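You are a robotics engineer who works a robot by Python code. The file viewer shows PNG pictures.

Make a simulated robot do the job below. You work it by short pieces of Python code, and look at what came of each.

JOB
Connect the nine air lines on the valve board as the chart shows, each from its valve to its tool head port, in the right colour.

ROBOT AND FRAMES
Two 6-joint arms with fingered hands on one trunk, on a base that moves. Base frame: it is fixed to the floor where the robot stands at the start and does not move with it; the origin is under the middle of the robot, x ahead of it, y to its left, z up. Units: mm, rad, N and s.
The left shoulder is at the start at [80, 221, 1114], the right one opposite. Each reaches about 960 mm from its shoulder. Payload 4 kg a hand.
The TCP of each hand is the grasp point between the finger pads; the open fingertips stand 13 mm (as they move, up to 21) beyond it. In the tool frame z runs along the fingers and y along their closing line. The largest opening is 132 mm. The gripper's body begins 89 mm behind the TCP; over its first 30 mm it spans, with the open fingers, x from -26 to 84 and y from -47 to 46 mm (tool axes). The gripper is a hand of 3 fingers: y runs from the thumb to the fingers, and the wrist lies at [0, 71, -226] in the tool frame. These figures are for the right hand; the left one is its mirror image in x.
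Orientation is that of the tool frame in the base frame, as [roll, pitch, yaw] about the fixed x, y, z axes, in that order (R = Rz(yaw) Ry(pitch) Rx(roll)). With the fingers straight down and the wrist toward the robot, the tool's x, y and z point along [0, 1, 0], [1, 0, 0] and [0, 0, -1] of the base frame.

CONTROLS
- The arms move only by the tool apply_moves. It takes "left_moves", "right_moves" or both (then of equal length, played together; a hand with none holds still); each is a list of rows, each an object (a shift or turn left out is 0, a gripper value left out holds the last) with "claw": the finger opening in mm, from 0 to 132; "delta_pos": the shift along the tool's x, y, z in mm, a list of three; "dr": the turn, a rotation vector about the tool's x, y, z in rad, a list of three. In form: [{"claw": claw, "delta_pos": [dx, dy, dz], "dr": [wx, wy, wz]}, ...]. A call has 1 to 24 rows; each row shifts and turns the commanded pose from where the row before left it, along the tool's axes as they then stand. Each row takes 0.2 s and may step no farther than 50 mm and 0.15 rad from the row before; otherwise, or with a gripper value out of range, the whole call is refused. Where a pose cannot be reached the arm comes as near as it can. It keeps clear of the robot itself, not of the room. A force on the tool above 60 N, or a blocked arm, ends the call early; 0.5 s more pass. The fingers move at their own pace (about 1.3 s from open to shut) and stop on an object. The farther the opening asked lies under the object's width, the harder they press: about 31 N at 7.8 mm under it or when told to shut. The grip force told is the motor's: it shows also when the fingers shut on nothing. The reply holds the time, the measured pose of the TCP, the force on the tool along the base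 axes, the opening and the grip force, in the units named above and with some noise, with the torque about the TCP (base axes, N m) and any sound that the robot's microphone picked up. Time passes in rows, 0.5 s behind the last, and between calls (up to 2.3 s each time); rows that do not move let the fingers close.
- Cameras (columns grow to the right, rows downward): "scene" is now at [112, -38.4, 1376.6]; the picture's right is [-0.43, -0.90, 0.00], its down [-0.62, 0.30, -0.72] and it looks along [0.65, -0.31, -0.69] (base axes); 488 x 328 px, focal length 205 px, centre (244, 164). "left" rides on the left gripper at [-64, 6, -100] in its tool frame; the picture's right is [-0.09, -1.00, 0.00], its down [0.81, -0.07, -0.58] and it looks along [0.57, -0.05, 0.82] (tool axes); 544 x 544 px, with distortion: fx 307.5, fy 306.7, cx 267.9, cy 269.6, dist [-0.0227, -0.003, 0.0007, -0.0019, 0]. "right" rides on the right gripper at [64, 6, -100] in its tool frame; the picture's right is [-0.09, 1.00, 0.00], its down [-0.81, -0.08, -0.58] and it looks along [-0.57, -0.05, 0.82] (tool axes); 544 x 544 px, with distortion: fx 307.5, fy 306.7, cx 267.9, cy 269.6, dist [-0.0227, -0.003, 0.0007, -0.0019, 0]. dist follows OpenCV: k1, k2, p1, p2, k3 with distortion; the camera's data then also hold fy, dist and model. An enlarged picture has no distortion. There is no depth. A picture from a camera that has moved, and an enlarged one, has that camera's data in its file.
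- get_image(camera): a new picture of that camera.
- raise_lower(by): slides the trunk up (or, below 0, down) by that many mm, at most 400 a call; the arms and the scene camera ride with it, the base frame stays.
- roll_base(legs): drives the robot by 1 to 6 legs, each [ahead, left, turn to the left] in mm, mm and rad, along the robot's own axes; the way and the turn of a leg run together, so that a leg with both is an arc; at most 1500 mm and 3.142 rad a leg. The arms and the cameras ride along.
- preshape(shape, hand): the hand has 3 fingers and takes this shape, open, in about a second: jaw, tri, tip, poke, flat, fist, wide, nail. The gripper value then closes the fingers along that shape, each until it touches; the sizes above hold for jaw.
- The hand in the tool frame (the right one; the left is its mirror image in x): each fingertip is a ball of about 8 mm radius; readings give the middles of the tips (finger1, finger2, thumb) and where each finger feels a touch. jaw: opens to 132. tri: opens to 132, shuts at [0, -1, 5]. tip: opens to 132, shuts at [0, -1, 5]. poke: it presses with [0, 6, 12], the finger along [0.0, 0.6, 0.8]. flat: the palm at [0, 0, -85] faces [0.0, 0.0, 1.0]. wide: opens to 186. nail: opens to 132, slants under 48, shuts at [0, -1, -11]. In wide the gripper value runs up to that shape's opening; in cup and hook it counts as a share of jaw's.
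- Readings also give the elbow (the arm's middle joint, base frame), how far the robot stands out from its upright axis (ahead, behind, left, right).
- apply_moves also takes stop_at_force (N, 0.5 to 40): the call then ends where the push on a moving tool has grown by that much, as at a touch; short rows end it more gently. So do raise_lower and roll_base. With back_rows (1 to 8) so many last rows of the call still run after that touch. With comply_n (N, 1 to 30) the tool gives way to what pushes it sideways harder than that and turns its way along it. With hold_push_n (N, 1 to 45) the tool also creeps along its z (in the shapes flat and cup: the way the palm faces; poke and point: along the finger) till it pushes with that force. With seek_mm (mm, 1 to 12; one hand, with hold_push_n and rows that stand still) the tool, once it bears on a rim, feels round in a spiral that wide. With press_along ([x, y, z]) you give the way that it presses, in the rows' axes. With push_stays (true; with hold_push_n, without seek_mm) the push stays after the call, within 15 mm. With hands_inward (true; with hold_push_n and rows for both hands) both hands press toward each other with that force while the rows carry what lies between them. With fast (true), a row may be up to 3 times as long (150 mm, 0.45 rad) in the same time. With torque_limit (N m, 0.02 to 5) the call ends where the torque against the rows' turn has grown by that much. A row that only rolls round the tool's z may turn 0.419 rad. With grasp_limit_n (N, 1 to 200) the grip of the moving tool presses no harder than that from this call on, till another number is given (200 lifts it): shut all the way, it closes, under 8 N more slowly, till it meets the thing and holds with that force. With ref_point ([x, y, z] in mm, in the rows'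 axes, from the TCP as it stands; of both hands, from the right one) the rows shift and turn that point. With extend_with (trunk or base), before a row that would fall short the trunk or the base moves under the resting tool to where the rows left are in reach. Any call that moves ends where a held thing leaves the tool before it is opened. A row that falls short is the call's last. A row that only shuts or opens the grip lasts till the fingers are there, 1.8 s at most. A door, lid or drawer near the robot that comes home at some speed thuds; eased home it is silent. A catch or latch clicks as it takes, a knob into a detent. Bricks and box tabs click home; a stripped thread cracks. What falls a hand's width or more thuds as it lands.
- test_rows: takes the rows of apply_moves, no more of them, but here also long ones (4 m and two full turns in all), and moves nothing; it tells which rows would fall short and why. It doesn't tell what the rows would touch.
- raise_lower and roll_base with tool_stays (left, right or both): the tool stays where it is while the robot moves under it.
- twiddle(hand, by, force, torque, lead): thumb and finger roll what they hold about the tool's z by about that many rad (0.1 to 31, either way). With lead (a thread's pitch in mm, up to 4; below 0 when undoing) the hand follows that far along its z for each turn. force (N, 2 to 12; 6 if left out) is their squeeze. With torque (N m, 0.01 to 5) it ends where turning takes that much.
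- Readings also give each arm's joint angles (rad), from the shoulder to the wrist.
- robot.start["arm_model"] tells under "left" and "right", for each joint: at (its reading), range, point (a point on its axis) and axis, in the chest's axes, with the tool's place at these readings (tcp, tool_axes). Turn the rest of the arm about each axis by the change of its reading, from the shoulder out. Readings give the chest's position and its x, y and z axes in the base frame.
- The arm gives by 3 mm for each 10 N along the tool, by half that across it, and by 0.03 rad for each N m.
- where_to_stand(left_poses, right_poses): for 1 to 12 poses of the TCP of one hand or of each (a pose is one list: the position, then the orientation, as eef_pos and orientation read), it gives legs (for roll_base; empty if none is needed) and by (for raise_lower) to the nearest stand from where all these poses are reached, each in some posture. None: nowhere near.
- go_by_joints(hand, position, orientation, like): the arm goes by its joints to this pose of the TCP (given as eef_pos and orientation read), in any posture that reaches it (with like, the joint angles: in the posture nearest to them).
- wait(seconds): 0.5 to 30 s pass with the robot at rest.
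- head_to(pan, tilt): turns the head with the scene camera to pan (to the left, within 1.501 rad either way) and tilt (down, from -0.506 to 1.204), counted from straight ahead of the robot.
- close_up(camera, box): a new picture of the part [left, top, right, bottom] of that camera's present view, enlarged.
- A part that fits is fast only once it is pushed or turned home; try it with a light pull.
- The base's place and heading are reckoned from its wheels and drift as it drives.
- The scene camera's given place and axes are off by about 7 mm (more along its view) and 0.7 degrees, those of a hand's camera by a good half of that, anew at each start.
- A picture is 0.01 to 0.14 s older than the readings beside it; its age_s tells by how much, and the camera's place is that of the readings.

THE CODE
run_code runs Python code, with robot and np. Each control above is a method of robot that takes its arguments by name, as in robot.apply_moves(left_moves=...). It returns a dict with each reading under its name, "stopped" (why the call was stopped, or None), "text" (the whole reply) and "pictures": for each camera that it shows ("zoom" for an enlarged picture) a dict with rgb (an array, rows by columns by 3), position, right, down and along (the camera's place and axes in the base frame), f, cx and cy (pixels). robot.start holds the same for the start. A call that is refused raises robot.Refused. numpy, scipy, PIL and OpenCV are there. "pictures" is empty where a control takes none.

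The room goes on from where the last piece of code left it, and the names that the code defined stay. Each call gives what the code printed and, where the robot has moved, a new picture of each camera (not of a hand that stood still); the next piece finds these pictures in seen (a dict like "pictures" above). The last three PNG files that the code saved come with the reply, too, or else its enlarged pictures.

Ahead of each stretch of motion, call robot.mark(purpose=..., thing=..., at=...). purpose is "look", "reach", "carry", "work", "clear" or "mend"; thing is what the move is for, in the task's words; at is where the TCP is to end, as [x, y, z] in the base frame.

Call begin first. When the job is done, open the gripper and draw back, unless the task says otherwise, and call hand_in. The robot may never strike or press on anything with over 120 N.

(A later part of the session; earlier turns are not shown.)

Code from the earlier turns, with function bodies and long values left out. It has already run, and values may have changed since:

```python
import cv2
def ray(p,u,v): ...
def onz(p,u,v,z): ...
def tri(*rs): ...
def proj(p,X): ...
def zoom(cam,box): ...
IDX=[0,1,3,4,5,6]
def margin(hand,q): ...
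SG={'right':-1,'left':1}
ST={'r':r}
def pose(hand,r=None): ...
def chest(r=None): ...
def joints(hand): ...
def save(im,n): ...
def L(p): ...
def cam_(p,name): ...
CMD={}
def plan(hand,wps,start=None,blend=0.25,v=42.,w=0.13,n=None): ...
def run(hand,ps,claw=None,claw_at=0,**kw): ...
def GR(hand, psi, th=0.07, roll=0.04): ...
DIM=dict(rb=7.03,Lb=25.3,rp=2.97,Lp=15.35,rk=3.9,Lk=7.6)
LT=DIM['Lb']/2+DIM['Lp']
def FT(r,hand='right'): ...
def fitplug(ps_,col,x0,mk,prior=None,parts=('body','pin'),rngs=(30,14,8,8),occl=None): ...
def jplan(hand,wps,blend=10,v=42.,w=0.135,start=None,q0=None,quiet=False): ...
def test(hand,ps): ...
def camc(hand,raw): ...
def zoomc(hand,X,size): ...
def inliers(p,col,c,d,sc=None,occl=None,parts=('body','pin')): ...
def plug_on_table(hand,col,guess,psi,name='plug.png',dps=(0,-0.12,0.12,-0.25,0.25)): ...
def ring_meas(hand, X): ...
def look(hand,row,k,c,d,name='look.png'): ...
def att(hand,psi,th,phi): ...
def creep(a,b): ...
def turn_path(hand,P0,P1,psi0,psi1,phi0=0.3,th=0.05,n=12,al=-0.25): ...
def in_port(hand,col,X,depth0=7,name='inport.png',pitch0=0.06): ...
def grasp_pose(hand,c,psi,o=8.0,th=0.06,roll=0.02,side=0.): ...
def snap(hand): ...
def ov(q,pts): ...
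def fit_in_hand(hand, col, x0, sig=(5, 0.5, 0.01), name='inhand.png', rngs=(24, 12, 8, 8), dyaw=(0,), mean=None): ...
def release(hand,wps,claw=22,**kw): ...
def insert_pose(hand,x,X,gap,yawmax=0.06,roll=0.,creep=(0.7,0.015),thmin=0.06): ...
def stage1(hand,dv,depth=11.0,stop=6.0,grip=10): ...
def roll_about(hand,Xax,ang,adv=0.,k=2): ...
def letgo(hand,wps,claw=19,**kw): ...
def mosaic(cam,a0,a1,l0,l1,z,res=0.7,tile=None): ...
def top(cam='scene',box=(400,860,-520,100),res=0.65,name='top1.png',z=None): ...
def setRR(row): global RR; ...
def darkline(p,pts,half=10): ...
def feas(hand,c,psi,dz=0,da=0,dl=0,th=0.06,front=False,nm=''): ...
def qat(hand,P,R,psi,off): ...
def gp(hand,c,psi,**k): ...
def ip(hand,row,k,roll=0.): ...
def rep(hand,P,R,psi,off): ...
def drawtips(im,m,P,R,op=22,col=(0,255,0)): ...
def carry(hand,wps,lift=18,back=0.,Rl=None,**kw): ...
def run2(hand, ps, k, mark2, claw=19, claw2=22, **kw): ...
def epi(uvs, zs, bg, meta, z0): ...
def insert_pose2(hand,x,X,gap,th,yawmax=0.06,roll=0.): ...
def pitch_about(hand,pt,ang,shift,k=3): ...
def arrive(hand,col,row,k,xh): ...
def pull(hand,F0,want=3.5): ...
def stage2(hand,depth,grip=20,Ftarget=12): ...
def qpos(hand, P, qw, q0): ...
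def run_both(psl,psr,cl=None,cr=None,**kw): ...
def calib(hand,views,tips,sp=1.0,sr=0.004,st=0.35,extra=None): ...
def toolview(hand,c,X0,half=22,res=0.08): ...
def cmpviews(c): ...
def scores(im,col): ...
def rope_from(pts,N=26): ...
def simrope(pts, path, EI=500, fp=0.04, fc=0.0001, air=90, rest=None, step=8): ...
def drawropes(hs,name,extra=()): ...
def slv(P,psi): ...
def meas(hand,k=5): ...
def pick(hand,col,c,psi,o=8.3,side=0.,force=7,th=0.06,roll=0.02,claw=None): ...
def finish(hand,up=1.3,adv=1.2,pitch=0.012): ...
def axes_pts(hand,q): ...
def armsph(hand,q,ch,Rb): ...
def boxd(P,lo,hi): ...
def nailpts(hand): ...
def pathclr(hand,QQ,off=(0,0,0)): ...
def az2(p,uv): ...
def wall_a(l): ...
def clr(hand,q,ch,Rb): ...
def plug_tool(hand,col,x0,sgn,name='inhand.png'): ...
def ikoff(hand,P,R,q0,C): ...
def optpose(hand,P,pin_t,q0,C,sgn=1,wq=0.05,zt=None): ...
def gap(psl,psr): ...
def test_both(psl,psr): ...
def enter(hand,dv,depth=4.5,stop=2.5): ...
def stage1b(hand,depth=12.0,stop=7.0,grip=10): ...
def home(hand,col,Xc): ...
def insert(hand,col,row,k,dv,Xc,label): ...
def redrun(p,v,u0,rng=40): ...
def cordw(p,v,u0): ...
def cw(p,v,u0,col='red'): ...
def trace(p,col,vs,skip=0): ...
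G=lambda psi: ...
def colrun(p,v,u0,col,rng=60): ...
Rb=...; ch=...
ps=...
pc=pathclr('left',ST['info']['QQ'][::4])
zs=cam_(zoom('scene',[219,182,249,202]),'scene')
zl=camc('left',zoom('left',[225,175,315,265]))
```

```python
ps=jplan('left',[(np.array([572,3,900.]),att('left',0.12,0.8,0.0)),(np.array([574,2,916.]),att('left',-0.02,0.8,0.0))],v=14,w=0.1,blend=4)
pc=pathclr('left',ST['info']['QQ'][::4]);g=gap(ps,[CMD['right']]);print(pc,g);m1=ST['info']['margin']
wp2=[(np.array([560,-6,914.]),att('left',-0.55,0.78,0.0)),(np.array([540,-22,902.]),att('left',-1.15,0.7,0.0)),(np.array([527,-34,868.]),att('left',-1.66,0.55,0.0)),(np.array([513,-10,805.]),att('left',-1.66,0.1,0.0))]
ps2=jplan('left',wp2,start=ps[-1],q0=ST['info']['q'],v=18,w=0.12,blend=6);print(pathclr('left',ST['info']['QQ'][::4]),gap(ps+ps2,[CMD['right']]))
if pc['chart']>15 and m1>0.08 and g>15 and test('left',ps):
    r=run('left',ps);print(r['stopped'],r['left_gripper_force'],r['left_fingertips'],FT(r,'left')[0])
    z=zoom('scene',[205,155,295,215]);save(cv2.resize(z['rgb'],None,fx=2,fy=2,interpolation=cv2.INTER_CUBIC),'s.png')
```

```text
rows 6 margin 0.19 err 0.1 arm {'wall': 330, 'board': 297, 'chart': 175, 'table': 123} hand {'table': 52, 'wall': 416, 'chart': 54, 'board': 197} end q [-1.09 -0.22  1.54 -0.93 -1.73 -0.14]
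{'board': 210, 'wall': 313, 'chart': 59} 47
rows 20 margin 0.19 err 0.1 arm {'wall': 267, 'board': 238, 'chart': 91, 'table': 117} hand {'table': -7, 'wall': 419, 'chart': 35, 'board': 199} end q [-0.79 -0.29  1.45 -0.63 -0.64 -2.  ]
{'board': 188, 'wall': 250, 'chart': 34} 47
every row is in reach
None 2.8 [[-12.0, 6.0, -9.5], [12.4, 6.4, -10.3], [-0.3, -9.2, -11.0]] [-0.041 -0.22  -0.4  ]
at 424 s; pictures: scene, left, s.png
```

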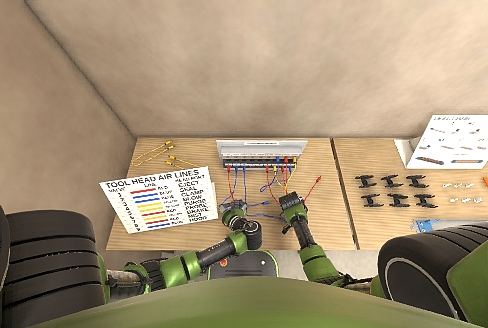

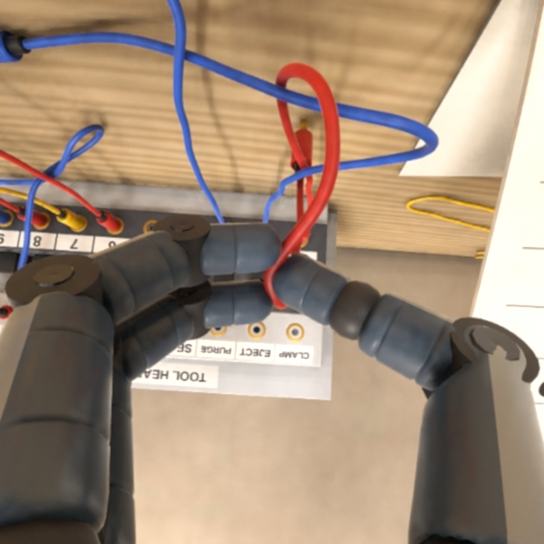

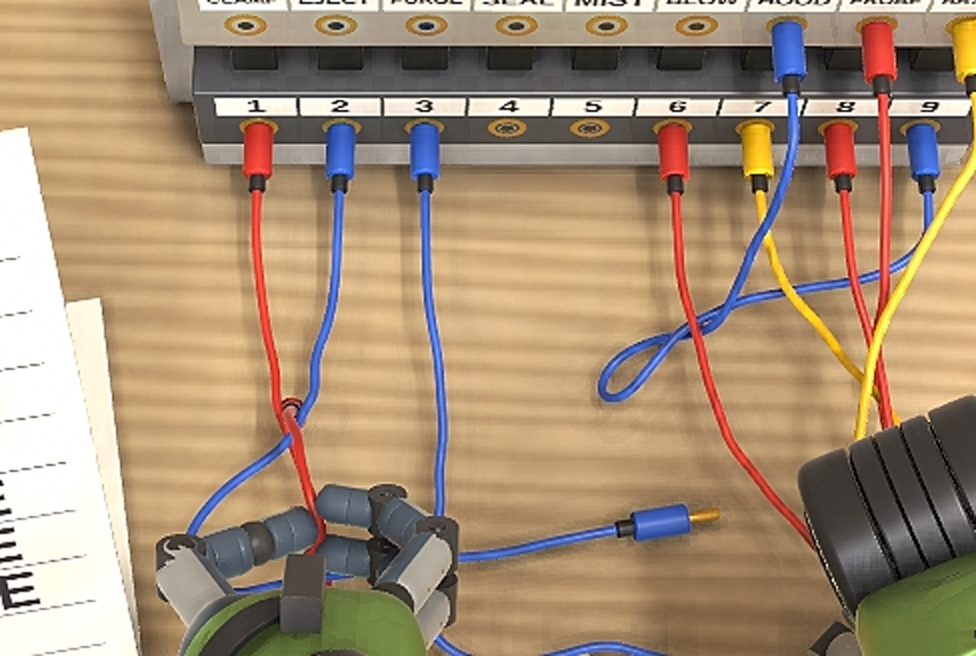

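```python
zs=cam_(zoom('scene',[219,182,249,202]),'scene');zl=camc('left',zoom('left',[250,105,360,215]))
save(cv2.resize(zs['rgb'],None,fx=2,fy=2,interpolation=cv2.INTER_CUBIC),'s.png');save(zl['rgb'],'l.png');print(zl['position'],zs['position'])
P=onz(zs,212,150,830);print(P)
```

```text
[465.768  -3.354 936.146] [ 303.581  -42.084 1808.   ]
[669.203  18.557 830.   ]
at 424 s; pictures: s.png, l.png
```

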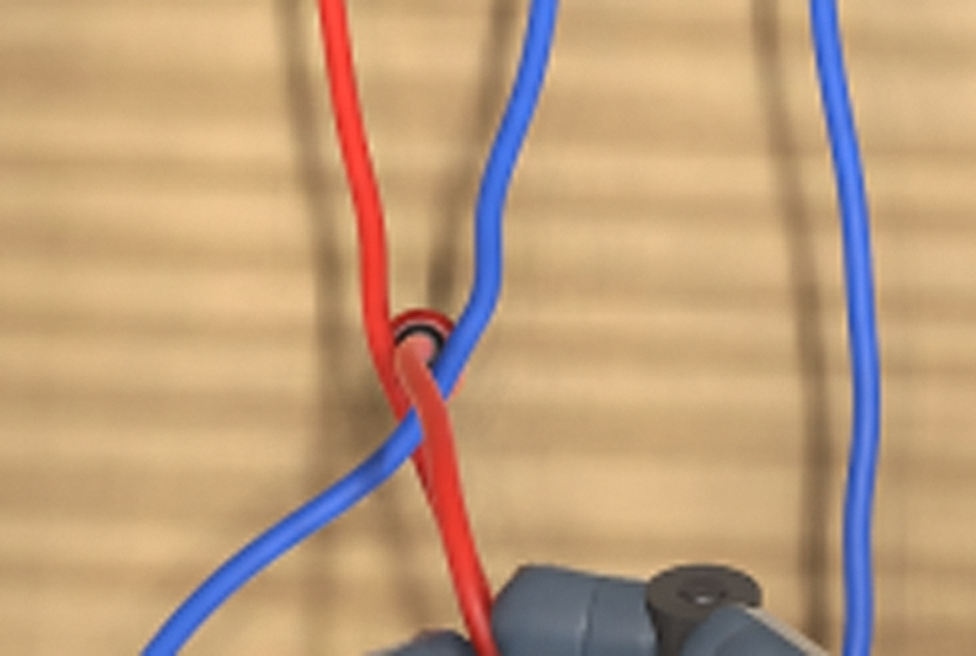

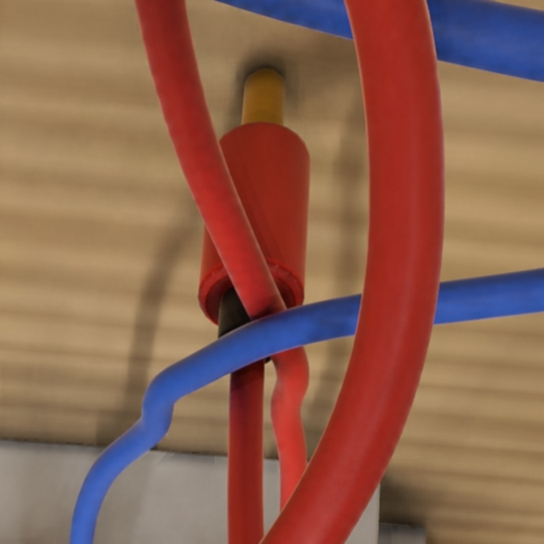

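```python
sc=cam_(zoom('scene',[254,178,284,198]),'scene');lc=camc('left',robot.get_image(camera='left')['pictures']['left'])
base=cam_(robot.get_image(camera='scene')['pictures']['scene'],'scene')
print('curl',tri(ray(base,205+605/976*90,155+398/656*60),ray(lc,99,129)))
ps=jplan('left',[(np.array([606,5,926.]),att('left',-0.02,0.8,0.0)),(np.array([618,5,950.]),att('left',-0.02,0.8,0.0)),(np.array([620,4,985.]),att('left',-0.05,0.8,0.0))],v=13,w=0.1,blend=4)
pc=pathclr('left',ST['info']['QQ'][::4]);g=gap(ps,[CMD['right']]);print(pc,g);m1=ST['info']['margin']
if pc['chart']>15 and m1>0.08 and g>15 and test('left',ps):
    r=run('left',ps);print(r['stopped'],r['left_gripper_force'],r['left_fingertips'],FT(r,'left')[0])
    z=zoom('scene',[205,155,295,215]);save(cv2.resize(z['rgb'],None,fx=2,fy=2,interpolation=cv2.INTER_CUBIC),'s.png')
```

```text
curl (array([ 677.114, -127.701,  806.306]), [1.0, 1.0])
rows 9 margin 0.28 err 0.1 arm {'wall': 330, 'board': 257, 'chart': 163, 'table': 173} hand {'table': 99, 'wall': 371, 'chart': 51, 'board': 152} end q [-0.95 -0.22  1.75 -0.99 -1.7  -0.42]
{'board': 165, 'wall': 313, 'chart': 48} 70
every row is in reach
None 3.3 [[-12.0, 6.0, -9.5], [12.4, 6.4, -10.3], [-0.3, -9.2, -11.0]] [-0.069 -0.124  0.6  ]
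at 427 s; pictures: scene, left, s.png
```

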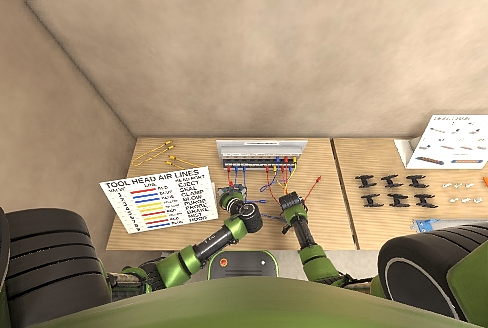

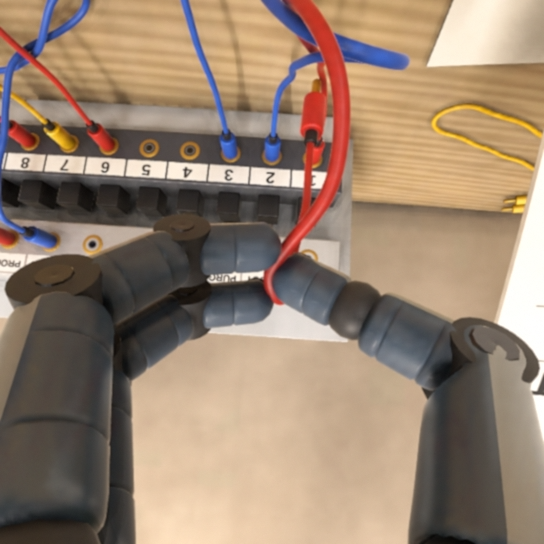

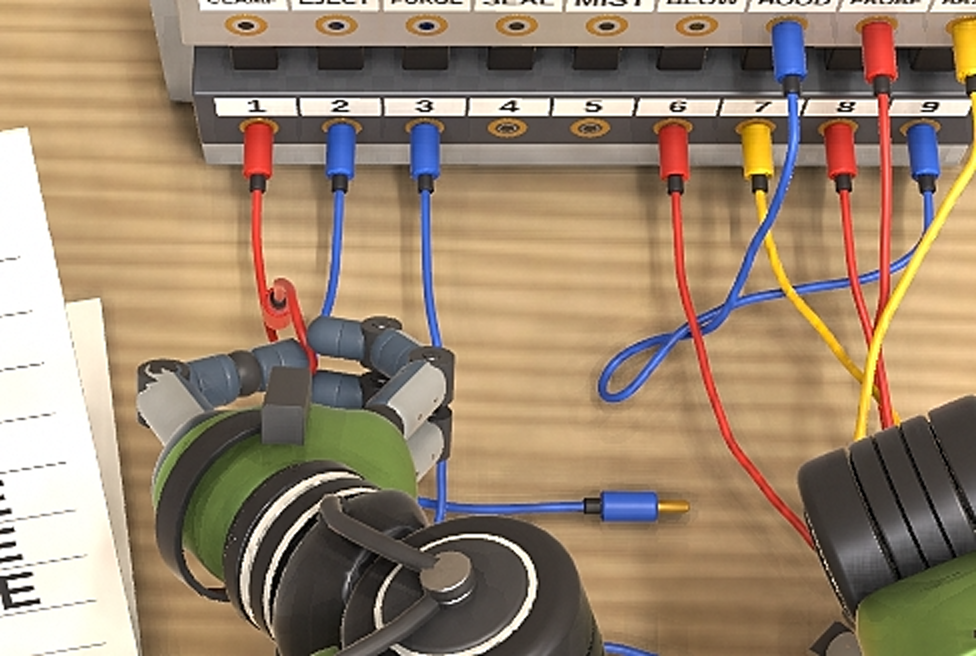

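```python
zs=cam_(zoom('scene',[219,172,249,192]),'scene');zl=camc('left',zoom('left',[240,0,420,180]))
save(cv2.resize(zs['rgb'],None,fx=2,fy=2,interpolation=cv2.INTER_CUBIC),'s.png');save(zl['rgb'],'l.png');print(zl['position'])
p=robot.get_image(camera='right')['pictures']['right']
```

```text
[ 511.656    1.895 1005.146]
at 427 s; pictures: s.png, l.png
```

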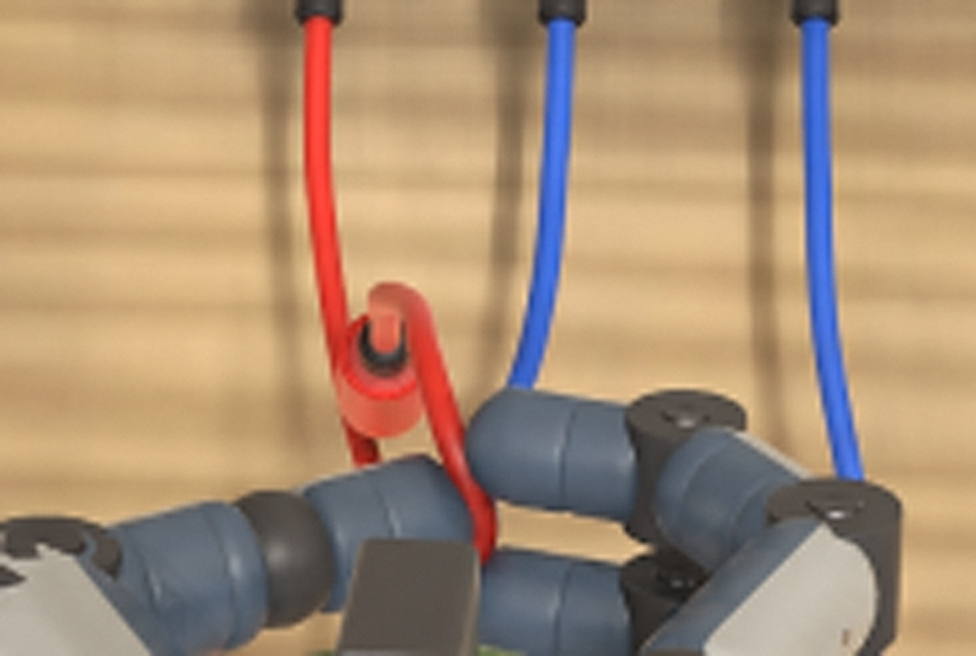

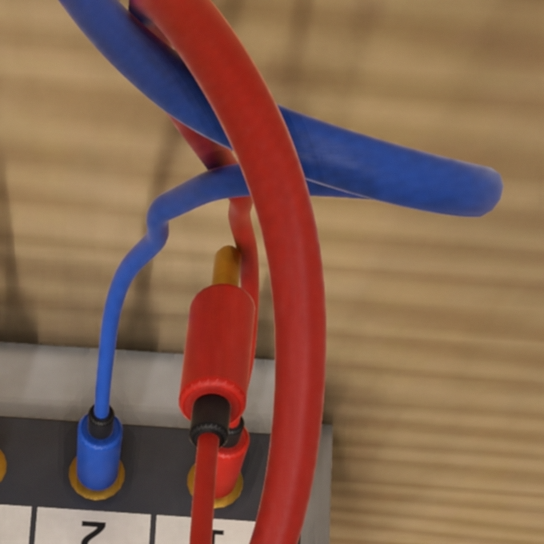

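```python
S_,e=tri(ray(zs,191,176),ray(zl,208,432));print(S_,e)
o,d=ray(zl,228,248);print('tip',o+d*(S_[0]-2-o[0])/d[0])
for uv in[(125,275),(155,235),(165,205),(225,182)]:
    o,d=ray(zl,*uv);print(uv,[(o+d*(a_-o[0])/d[0]).round().tolist() for a_ in(660,680,700)])
print(onz(zs,260,192,860),onz(zs,272,150,855))
```

```text
[687.239  23.123 895.233] [1.1, 1.1]
tip [685.239  26.559 852.104]
(125, 275) [[660.0, 4.0, 882.0], [680.0, 4.0, 865.0], [700.0, 4.0, 848.0]]
(155, 235) [[660.0, 9.0, 873.0], [680.0, 10.0, 855.0], [700.0, 11.0, 837.0]]
(165, 205) [[660.0, 11.0, 866.0], [680.0, 12.0, 847.0], [700.0, 13.0, 829.0]]
(225, 182) [[660.0, 22.0, 860.0], [680.0, 25.0, 841.0], [700.0, 27.0, 821.0]]
[696.786   2.869 860.   ] [713.096  -0.381 855.   ]
at 427 s; pictures: none, as the robot has not moved
```

```python
robot.mark(purpose='mend',thing='red plug of valve 1, to the clear table',at=L([540,-85,950]))
wp=[(np.array([622,3,1004.]),att('left',-0.1,0.8,0.0)),(np.array([622,-35,1004.]),att('left',-0.6,0.75,0.0)),(np.array([603,-62,996.]),att('left',-1.3,0.6,0.0)),(np.array([568,-76,976.]),att('left',-1.9,0.48,0.0)),(np.array([540,-84,954.]),att('left',-2.25,0.45,0.0))]
ps=jplan('left',wp,v=15,w=0.12,blend=6)
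pc=pathclr('left',ST['info']['QQ'][::4]);g=gap(ps,[CMD['right']]);print(pc,g);m1=ST['info']['margin']
wp2=[(np.array([534,-72,930.]),att('left',-2.2,0.42,0.0)),(np.array([522,-20,885.]),att('left',-2.0,0.3,0.05)),(np.array([514,14,835.]),att('left',-1.85,0.15,0.1)),(np.array([512,22,806.]),att('left',-1.8,0.08,0.1))]
ps2=jplan('left',wp2,start=ps[-1],q0=ST['info']['q'],v=18,w=0.12,blend=6);print(pathclr('left',ST['info']['QQ'][::4]),gap(ps+ps2,[CMD['right']]))
if pc['chart']>15 and m1>0.08 and g>15 and test('left',ps):
    r=run('left',ps);print(r['stopped'],r['left_gripper_force'],r['left_fingertips'],FT(r,'left')[0])
    top('scene',(420,820,-320,160),0.5,'top1.png',z=806)
```

```text
rows 21 margin -0.34 err 0.1 arm {'wall': 306, 'board': 193, 'chart': 130, 'table': 242} hand {'table': 138, 'wall': 356, 'chart': 66, 'board': 146} end q [-0.5  -0.21  1.78  0.57 -0.96 -3.34]
{'board': 134, 'wall': 288, 'chart': 65} 55
rows 13 margin -0.34 err 0.1 arm {'wall': 302, 'board': 193, 'chart': 103, 'table': 114} hand {'table': -8, 'wall': 378, 'chart': 39, 'board': 165} end q [-0.7  -0.38  1.49 -0.68 -0.44 -2.12]
{'board': 163, 'wall': 285, 'chart': 39} 55
at 427 s; pictures: none, as the robot has not moved
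```

```python
for psi in(-1.95,-2.2):
  for th in(0.15,0.45):
    for phi in(0,0.25,0.5):
        q,e,ch,Rb=qat('left',(540,-84,950),att('left',psi,th,phi),psi,np.zeros(3));print(psi,th,phi,q[IDX].round(2),round(margin('left',q),2),round(e,3))
```

```text
-1.95 0.15 0 [-0.79 -0.24  1.85 -0.19 -0.92 -2.61] 0.39 0.0
-1.95 0.15 0.25 [-0.88 -0.36  1.87 -0.5  -0.65 -2.34] 0.66 0.0
-1.95 0.15 0.5 [-0.99 -0.44  1.81 -1.16 -0.5  -1.71] 0.71 0.0
-1.95 0.45 0 [-0.57 -0.29  1.83  0.29 -0.78 -2.91] 0.09 0.0
-1.95 0.45 0.25 [-0.61 -0.4   1.84  0.34 -0.43 -3.02] -0.02 0.0
-1.95 0.45 0.5 [-0.67 -0.47  1.78  1.01 -0.08 -3.76] -0.76 0.0
-2.2 0.15 0 [-0.73 -0.23  1.84  0.07 -0.9  -3.01] -0.01 0.0
-2.2 0.15 0.25 [-0.75 -0.37  1.88  0.03 -0.55 -3.  ] -0.0 0.0
-2.2 0.15 0.5 [-0.78 -0.46  1.83 -0.14 -0.16 -2.86] 0.14 0.0
-2.2 0.45 0 [-0.51 -0.23  1.78  0.54 -0.92 -3.29] -0.29 0.0
-2.2 0.45 0.25 [-0.48 -0.34  1.8   0.81 -0.66 -3.62] -0.61 0.0
-2.2 0.45 0.5 [-0.46 -0.42  1.75  1.38 -0.51 -4.25] -1.25 0.0
at 427 s; pictures: none, as the robot has not moved
```

```python
wp=[(np.array([622,3,1004.]),att('left',-0.1,0.8,0.0)),(np.array([624,-36,1008.]),att('left',-0.6,0.68,0.05)),(np.array([604,-64,1002.]),att('left',-1.3,0.42,0.15)),(np.array([566,-76,982.]),att('left',-1.85,0.18,0.28)),(np.array([531,-74,957.]),att('left',-2.12,0.04,0.35))]
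ps=jplan('left',wp,v=15,w=0.12,blend=6)
pc=pathclr('left',ST['info']['QQ'][::4]);g=gap(ps,[CMD['right']]);print(pc,g);m1=ST['info']['margin']
wp2=[(np.array([522,-62,930.]),att('left',-2.12,0.04,0.35)),(np.array([510,-12,885.]),att('left',-2.0,0.05,0.25)),(np.array([504,22,835.]),att('left',-1.88,0.06,0.15)),(np.array([503,30,806.]),att('left',-1.85,0.06,0.1))]
ps2=jplan('left',wp2,start=ps[-1],q0=ST['info']['q'],v=18,w=0.12,blend=6);print(pathclr('left',ST['info']['QQ'][::4]),gap(ps+ps2,[CMD['right']]))
if pc['chart']>15 and m1>0.08 and g>15 and test('left',ps):
    r=run('left',ps);print(r['stopped'],r['left_gripper_force'],r['left_fingertips'],FT(r,'left')[0])
    top('scene',(420,820,-320,160),0.5,'top1.png',z=806)
```

```text
rows 21 margin 0.3 err 0.1 arm {'wall': 284, 'board': 237, 'chart': 171, 'table': 242} hand {'table': 139, 'wall': 359, 'chart': 66, 'board': 146} end q [-0.92 -0.43  1.91 -0.6  -0.53 -2.39]
{'board': 145, 'wall': 261, 'chart': 65} 51
rows 13 margin 0.61 err 0.1 arm {'wall': 265, 'board': 286, 'chart': 113, 'table': 118} hand {'table': -8, 'wall': 443, 'chart': 43, 'board': 226} end q [-0.69 -0.41  1.51 -0.66 -0.41 -2.19]
{'board': 215, 'wall': 248, 'chart': 47} 51
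every row is in reach
None 2.9 [[-12.0, 6.0, -9.5], [12.4, 6.4, -10.3], [-0.3, -9.2, -11.0]] [ 0.757  1.359 -0.6  ]
at 433 s; pictures: scene, left, top1.png
```

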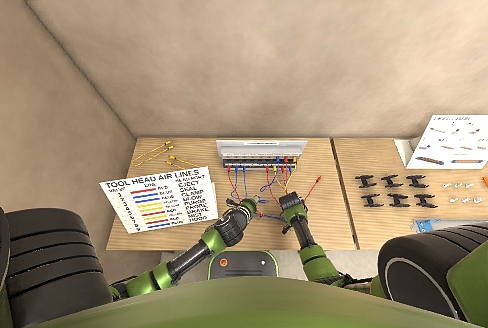

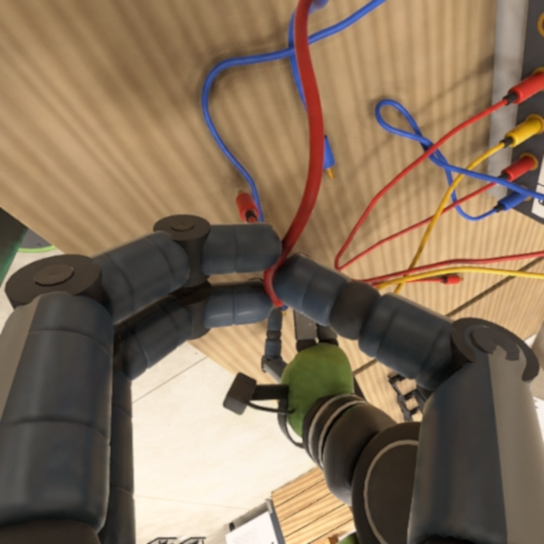

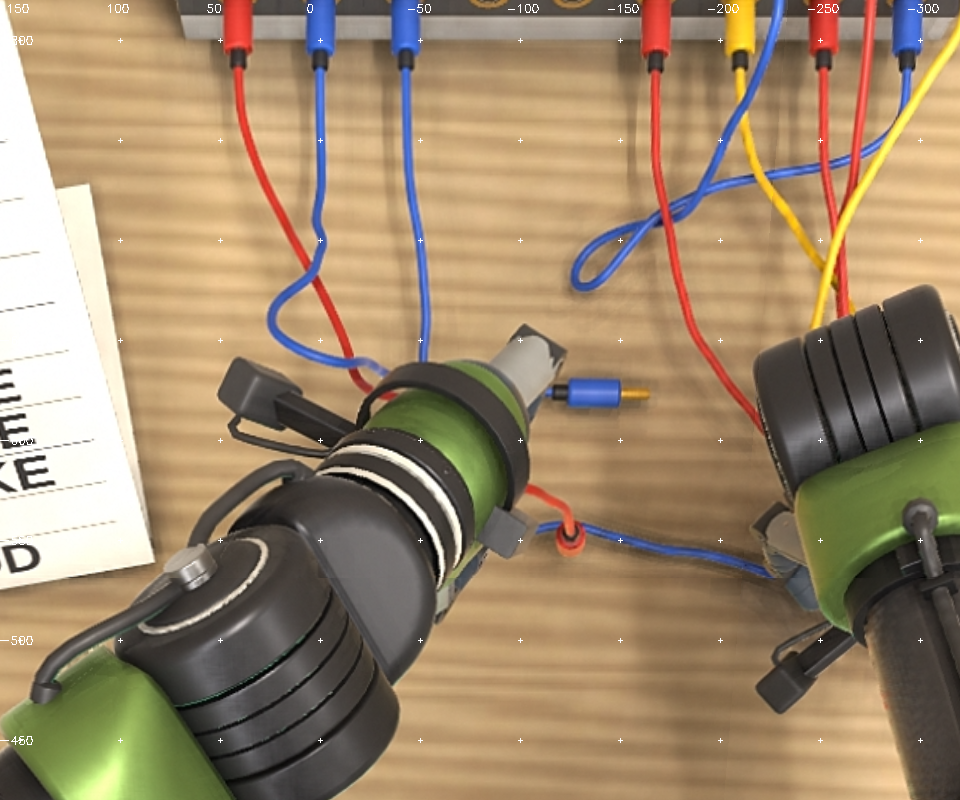

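```python
lc=camc('left',robot.get_image(camera='left')['pictures']['left'])
for uv in[(300,50),(250,59),(218,70),(205,100),(215,135),(245,175),(259,210)]:print(uv,onz(lc,*uv,800.5).round())
base=cam_(robot.get_image(camera='scene')['pictures']['scene'],'scene')
P_=np.array([550,-125,806.]);o=base['position'];print(tri((o,(P_-o)/np.linalg.norm(P_-o)),ray(lc,246,206)))
for psi,th,phi in[(-2.5,-0.1,0.4),(-2.6,-0.15,0.4),(-2.6,-0.15,0.2),(-2.6,-0.25,0.4),(-2.4,-0.05,0.4),(-2.7,-0.2,0.5)]:
    q,e,ch,Rb=qat('left',(526,-66,950),att('left',psi,th,phi),psi,np.zeros(3));print(psi,th,phi,q[IDX].round(2),round(margin('left',q),2),round(e,3))
for P,psi,th,phi in[((495,35,806),-2.1,0.03,0.1),((495,45,806),-2.0,0.03,0.1),((492,20,806),-2.2,0.03,0.1)]:
    q,e,ch,Rb=qat('left',P,att('left',psi,th,phi),psi,np.zeros(3));print(P,psi,q[IDX].round(2),round(margin('left',q),2),{k:round(v) for k,v in clr('left',q,ch,Rb).items()})
```

```text
(300, 50) [625. -62. 800.]
(250, 59) [590. -50. 800.]
(218, 70) [567. -45. 800.]
(205, 100) [550. -56. 800.]
(215, 135) [543. -79. 800.]
(245, 175) [ 548. -119.  800.]
(259, 210) [ 543. -156.  800.]
(array([ 537.542, -120.454,  843.379]), [3.4, 3.4])
-2.5 -0.1 0.4 [-0.8  -0.48  1.9   0.13 -0.31 -3.39] -0.38 0.0
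-2.6 -0.15 0.4 [-0.78 -0.49  1.89  0.36 -0.32 -3.69] -0.69 0.0
-2.6 -0.15 0.2 [-0.82 -0.4   1.92  0.09 -0.61 -3.44] -0.44 0.0
-2.6 -0.25 0.4 [-0.89 -0.49  1.88 -0.25 -0.28 -3.12] -0.12 0.0
-2.4 -0.05 0.4 [-0.82 -0.48  1.9  -0.1  -0.32 -3.08] -0.08 0.0
-2.7 -0.2 0.5 [-0.72 -0.52  1.86  1.05 -0.27 -4.45] -1.45 0.0
(495, 35, 806) -2.1 [-0.6  -0.43  1.53 -0.09 -0.3  -2.98] 0.02 {'board': 235, 'wall': 284, 'chart': 37}
(495, 45, 806) -2.0 [-0.61 -0.45  1.53 -0.34 -0.31 -2.67] 0.33 {'board': 233, 'wall': 281, 'chart': 41}
(492, 20, 806) -2.2 [-0.63 -0.42  1.52  0.08 -0.3  -3.2 ] -0.2 {'board': 241, 'wall': 284, 'chart': 37}
at 433 s; pictures: none, as the robot has not moved
```

```python
wp2=[(np.array([521,-62,940.]),att('left',-2.15,0.02,0.35)),(np.array([504,-35,898.]),att('left',-2.12,0.0,0.28)),(np.array([494,2,850.]),att('left',-2.08,0.0,0.18)),(np.array([493,20,806.]),att('left',-2.03,0.02,0.1))]
ps=jplan('left',wp2,v=15,w=0.12,blend=6);pc=pathclr('left',ST['info']['QQ'][::4]);g=gap(ps,[CMD['right']]);print(pc,g);m1=ST['info']['margin']
if pc['chart']>15 and m1>0.08 and g>15 and test('left',ps):
    r=run('left',ps);print(r['stopped'],r['left_gripper_force'],r['left_fingertips'],FT(r,'left')[0])
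    top('scene',(420,820,-320,160),0.5,'top1.png',z=806)
```

```text
rows 14 margin 0.55 err 0.1 arm {'wall': 261, 'board': 293, 'chart': 119, 'table': 114} hand {'table': -7, 'wall': 444, 'chart': 47, 'board': 227} end q [-0.73 -0.41  1.52 -0.52 -0.36 -2.45]
{'board': 215, 'wall': 243, 'chart': 47} 51
every row is in reach
None 2.8 [[-11.9, 6.2, -11.4], [12.4, 6.4, -10.3], [-0.3, -9.2, -11.0]] [ 0.521 -0.372 -0.4  ]
at 436 s; pictures: scene, left, top1.png
```

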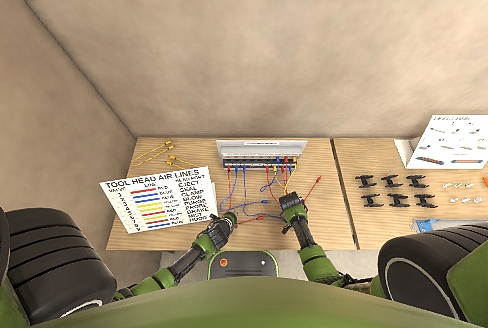

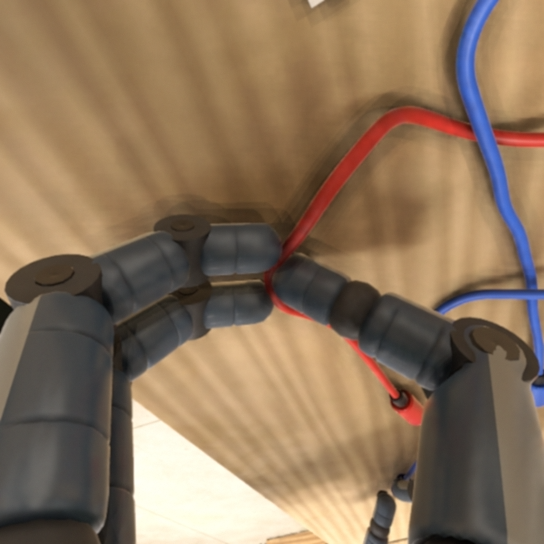

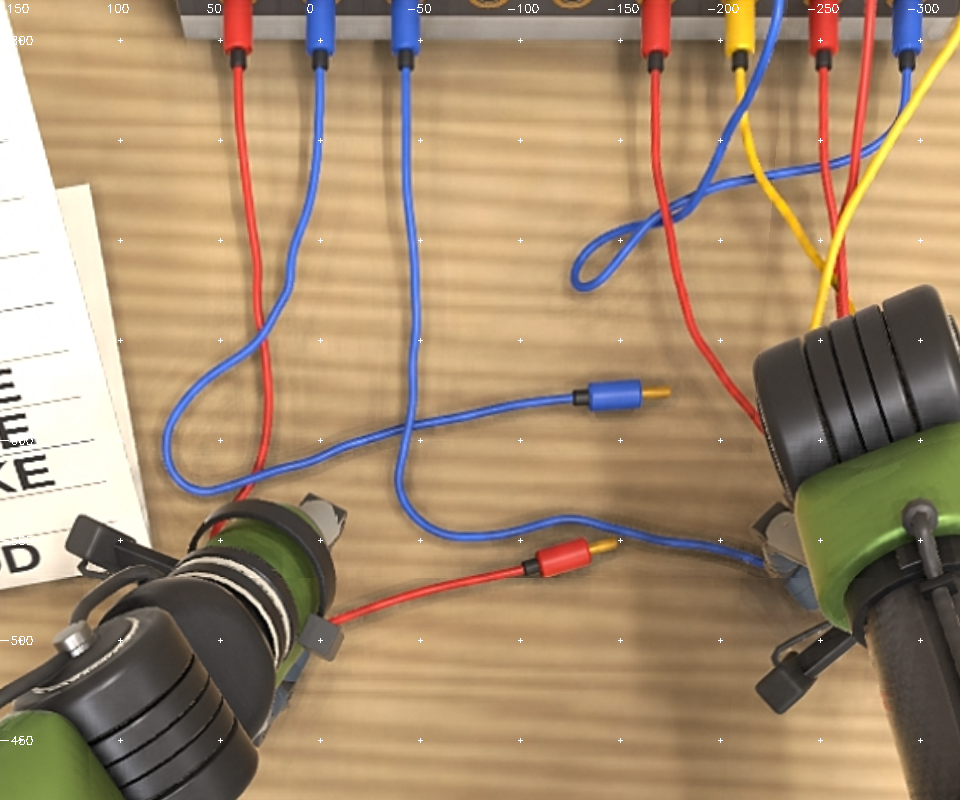

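```python
T,A=CMD['left']
robot.mark(purpose='mend',thing='red plug of valve 1',at=L([503,-15,835]))
ps=[(T,A),(T+[0,0,0.2],A),(T+[0,0,1],A),(T+[0,-1,6],A)]+plan('left',[(T+[1,-8,22],att('left',-1.95,0.03,0.06)),(np.array([503,-15,835.]),GR('left',-1.75,0.05,-0.01))],start=(T+[0,-1,6],A),v=16,blend=0.1)[1:]
if test('left',ps):
    r=run('left',ps,claw=20);print(r['stopped'],r['left_grip_width'],FT(r,'left')[0])
    top('scene',(420,820,-320,160),0.5,'top1.png',z=804)
```

```text
every row is in reach
None 20.8 [ 0.013 -0.412 -0.5  ]
at 439 s; pictures: scene, left, top1.png
```

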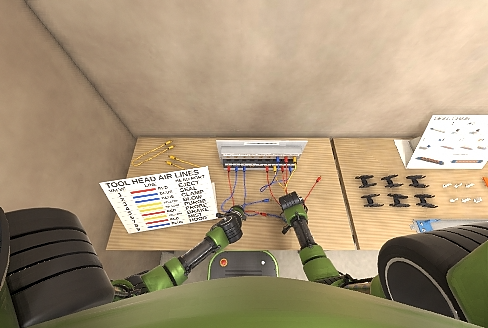

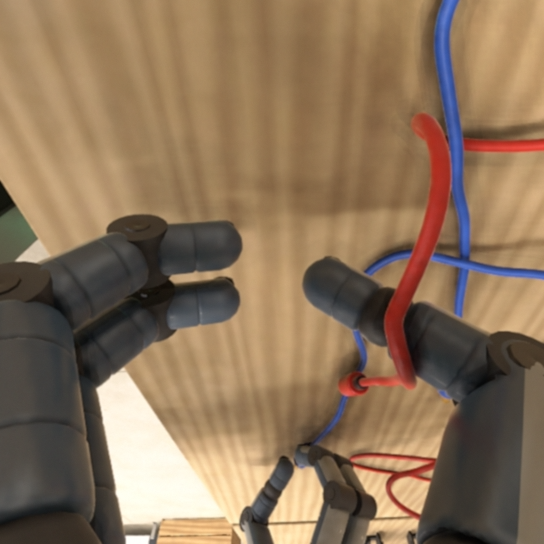

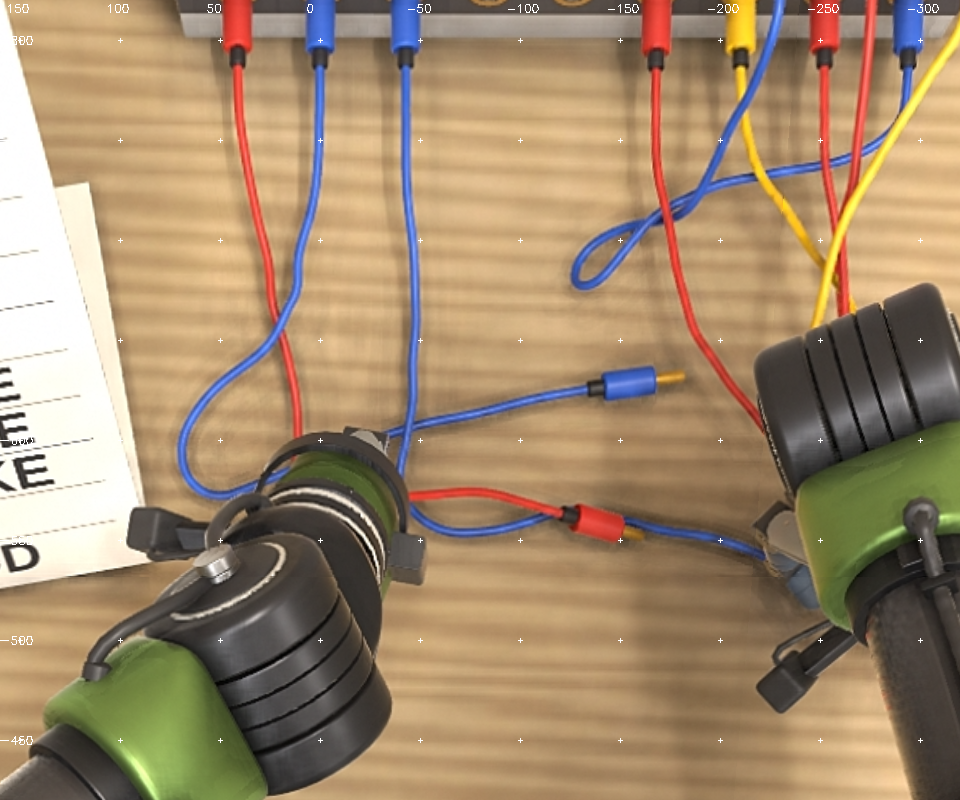

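```python
T,A=CMD['left']
ps=plan('left',[(T+[-18,-4,-6],A),(T+[-20,-8,-6],A)],v=6,blend=0.05)
ps+=plan('left',[(T+[-12,-22,28],A)],start=ps[-1],v=12)[1:]
print(len(ps))
if test('left',ps):
    r=run('left',ps,claw=80);print(r['stopped'],r['left_grip_width'],r['left_fingertips'],FT(r,'left')[0])
    top('scene',(420,820,-320,160),0.5,'top1.png',z=804)
```

```text
12
every row is in reach
None 81.3 [[-11.8, 47.9, 5.8], [12.0, 49.1, 6.5], [-0.2, -48.7, 4.5]] [-0.811 -0.439  0.1  ]
at 442 s; pictures: scene, left, top1.png
```

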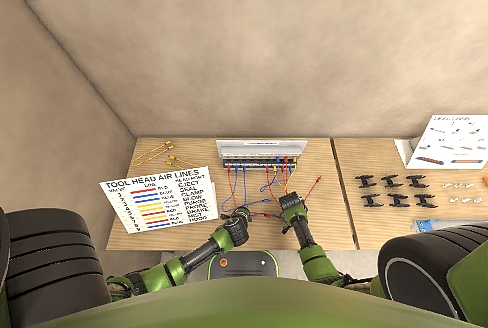

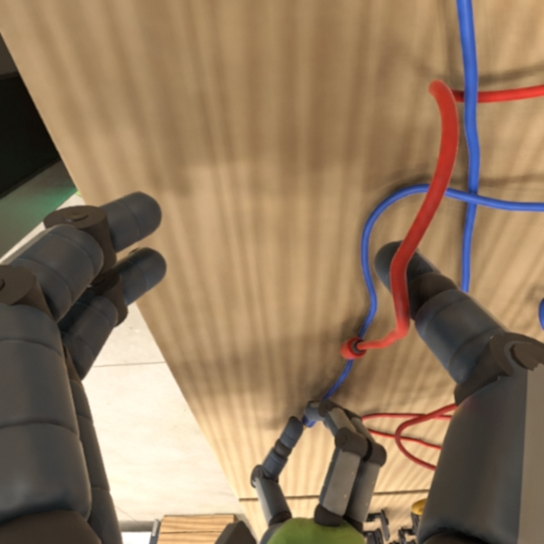

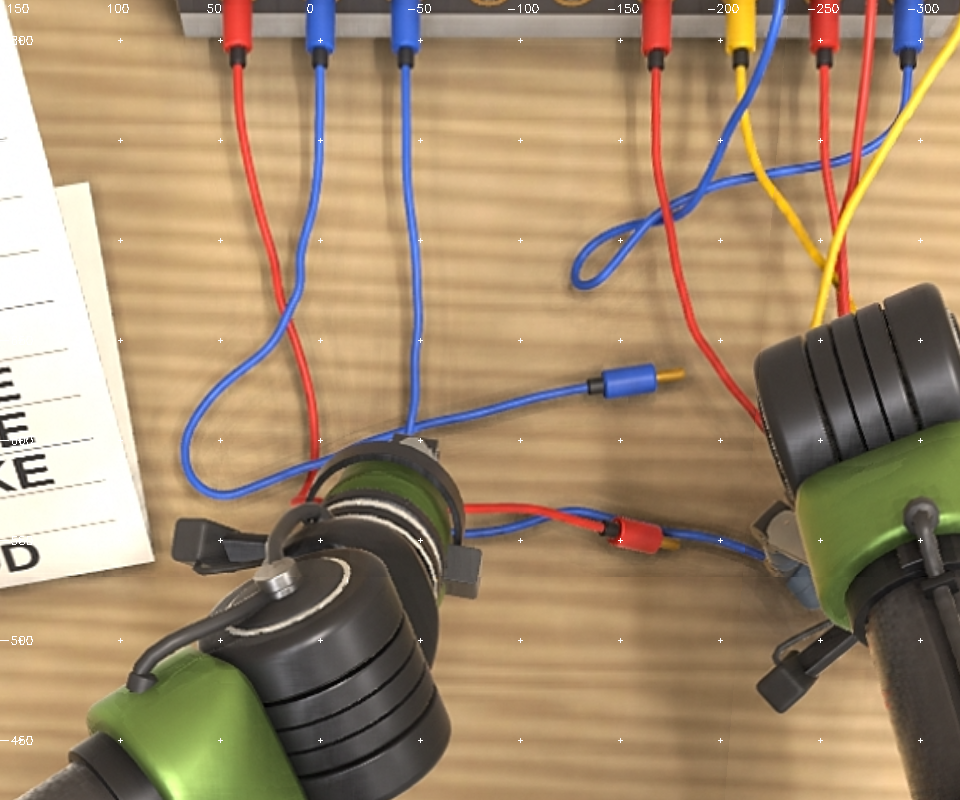

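```python
T,A=CMD['left']
robot.mark(purpose='clear',thing='red line of valve 1',at=L(T+[40,10,25]))
ps=plan('left',[(T+[22,3,-6],A),(T+[36,8,0],A),(T+[42,10,25],A)],v=11,blend=0.1)
if test('left',ps):
    r=run('left',ps,claw=110);print(r['stopped'],r['left_grip_width'],FT(r,'left')[0])
    top('scene',(420,820,-320,160),0.5,'top1.png',z=804)
```

```text
every row is in reach
None 110.0 [ 0.165  0.151 -0.6  ]
at 443 s; pictures: scene, left, top1.png
```

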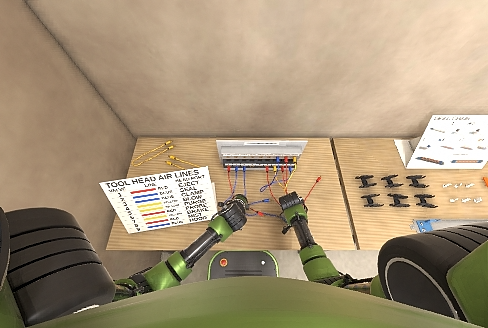

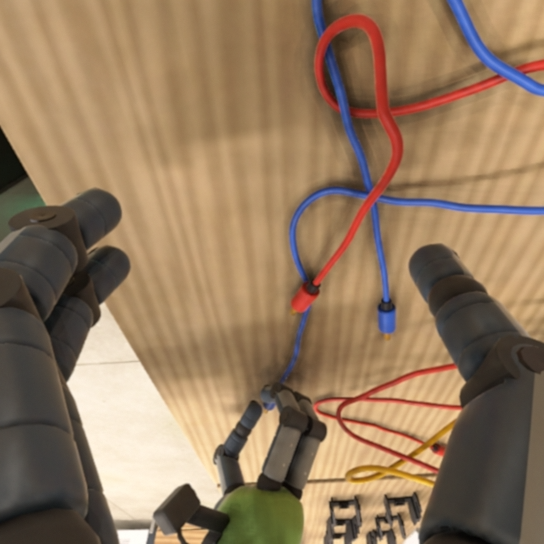

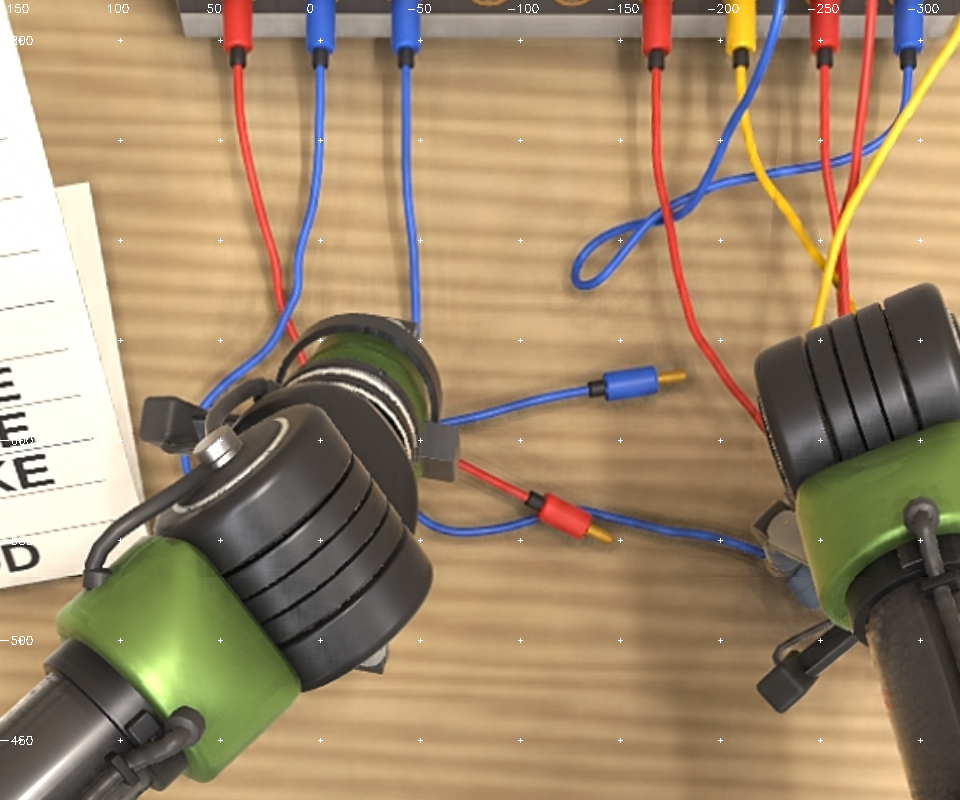

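```python
hand='left'
c0=np.array([561,-120,804.]);psi0=np.radians(-118)
pg,Rg=grasp_pose('left',c0,psi0,o=8,th=0.05,roll=-0.01)
robot.mark(purpose='reach',thing='red plug of the line from valve 1',at=L(pg))
ps=jplan('left',[(np.array([556,-88,876.]),att('left',-1.95,0.05,0.02)),(pg+[0,0,38],Rg)],v=24,blend=6)
pc=pathclr('left',ST['info']['QQ'][::4]);g=gap(ps,[CMD['right']]);g2=gap(ps+[(pg+[-25,-15,0],Rg)],[CMD['right']]);print(pc,g,g2);m1=ST['info']['margin']
if pc['chart']>15 and m1>0.08 and g>15 and test('left',ps):
    r=run('left',ps,claw=21);print(r['stopped'],r['left_grip_width'],FT(r,'left')[0])
    z=zoomc('left',c0,200);save(z['rgb'],'l.png')
```

```text
rows 7 margin 0.44 err 0.1 arm {'wall': 316, 'board': 208, 'chart': 149, 'table': 155} hand {'table': 25, 'wall': 389, 'chart': 80, 'board': 170} end q [-0.84 -0.06  1.34 -0.33 -0.62 -2.57]
{'board': 160, 'wall': 299, 'chart': 78} 22 22
every row is in reach
None 22.4 [-0.316  0.014 -0.2  ]
at 445 s; pictures: scene, left, l.png
```

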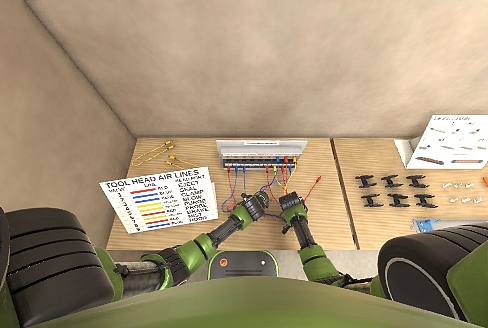

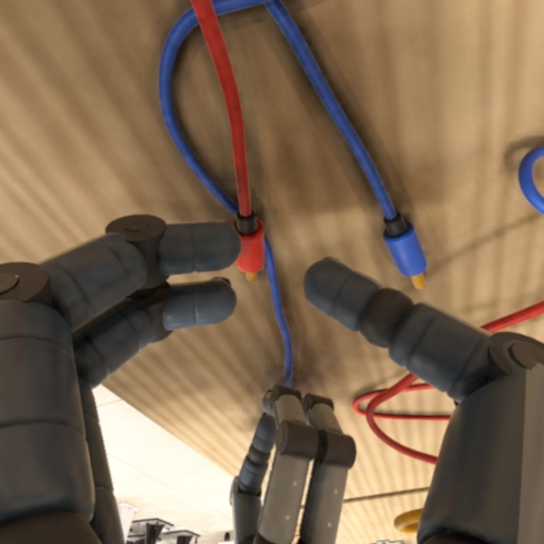

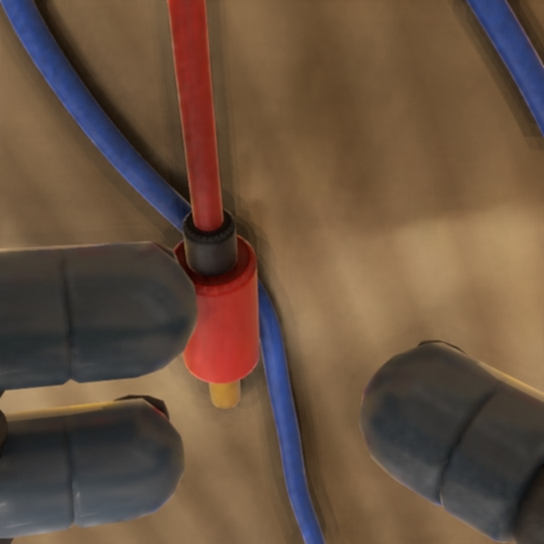

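```python
p=zoomc('left',np.array([557,-121,810.]),110)
def mk(x):
    d=np.array([np.cos(x[2])*np.cos(x[3]),np.sin(x[2])*np.cos(x[3]),np.sin(x[3])]);zc_=max(797.0+2.97-d[2]*(LT-3),797+7.0*np.cos(x[3])-d[2]*12.6)
    return np.array([x[0],x[1],zc_]),d,DIM
best=None
for el in(-0.2,-0.35,-0.5):
    X0=onz(p,*proj(zoomc('left',c0,200),c0)[0]*0+np.array(proj(p,onz(z,220,305,mk([0,0,0,el])[0][2]))[0]),mk([0,0,0,el])[0][2])
    x,inf=fitplug([p],'red',[X0[0],X0[1],psi0,el],mk,rngs=(24,12,8,8));k=inliers(p,'red',*mk(x)[:2]);print(mk(x)[0].round(1),np.degrees(x[2:]).round(1),k,inf['n'],inf['med'])
    if best is None or k>best[0]:best=(k,x,inf)
xp=best[1];save(best[2]['ims'][0],'plug.png')
for uv in[(100,155),(170,210),(268,300),(285,420),(305,520)]:print(onz(z,*uv,799.5).round(1))
```

```text
[ 550.2 -121.2  807.4] [-112.2  -17.1] 86 106 0.63
[ 550.1 -121.2  807.4] [-112.2  -17.2] 85 106 0.67
[ 550.1 -121.2  807.4] [-112.1  -17.2] 84 103 0.7
[543.  -91.5 799.5]
[ 548.9 -104.5  799.5]
[ 557.  -127.3  799.5]
[ 549.  -155.2  799.5]
[ 542.  -184.6  799.5]
at 445 s; pictures: plug.png
```

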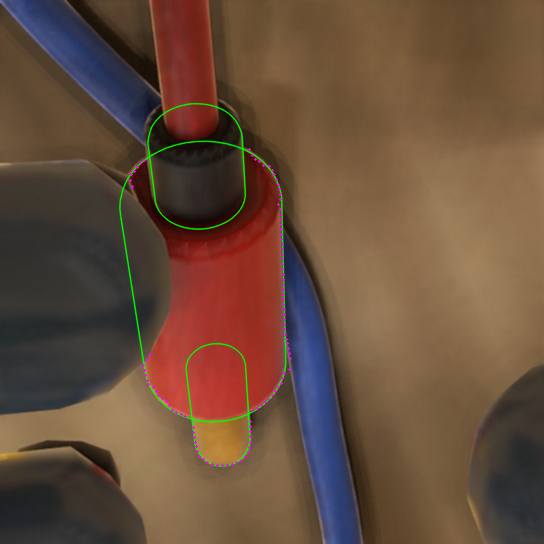

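```python
c1,d1,_=mk(xp);psi1=xp[2]
Rg=GR('left',psi1,-0.23,-0.01);pg=c1-Rg@np.array([8.2,-0.3,-6.2]);print(pg,SG)
ps=plan('left',[(pg+[0,0,22],Rg),(pg+[0,0,4.0],Rg)],v=12,w=0.1,blend=0.05)
g=gap(ps,[CMD['right']]);print(len(ps),g)
if g>8 and test('left',ps):
    r=run('left',ps,claw=20);print(r['stopped'],r.get('left_touch'),FT(r,'left')[0],pose('left')[0]-CMD['left'][0])
    xa,_,_=fit_in_hand('left','red',[8.2,-0.3,-2.2,0,0.07],sig=(5,3,0.05),name='inhand0.png')
```

```text
[ 553.475 -112.43   803.224] {'right': -1, 'left': 1}
7 -5
at 445 s; pictures: none, as the robot has not moved
```

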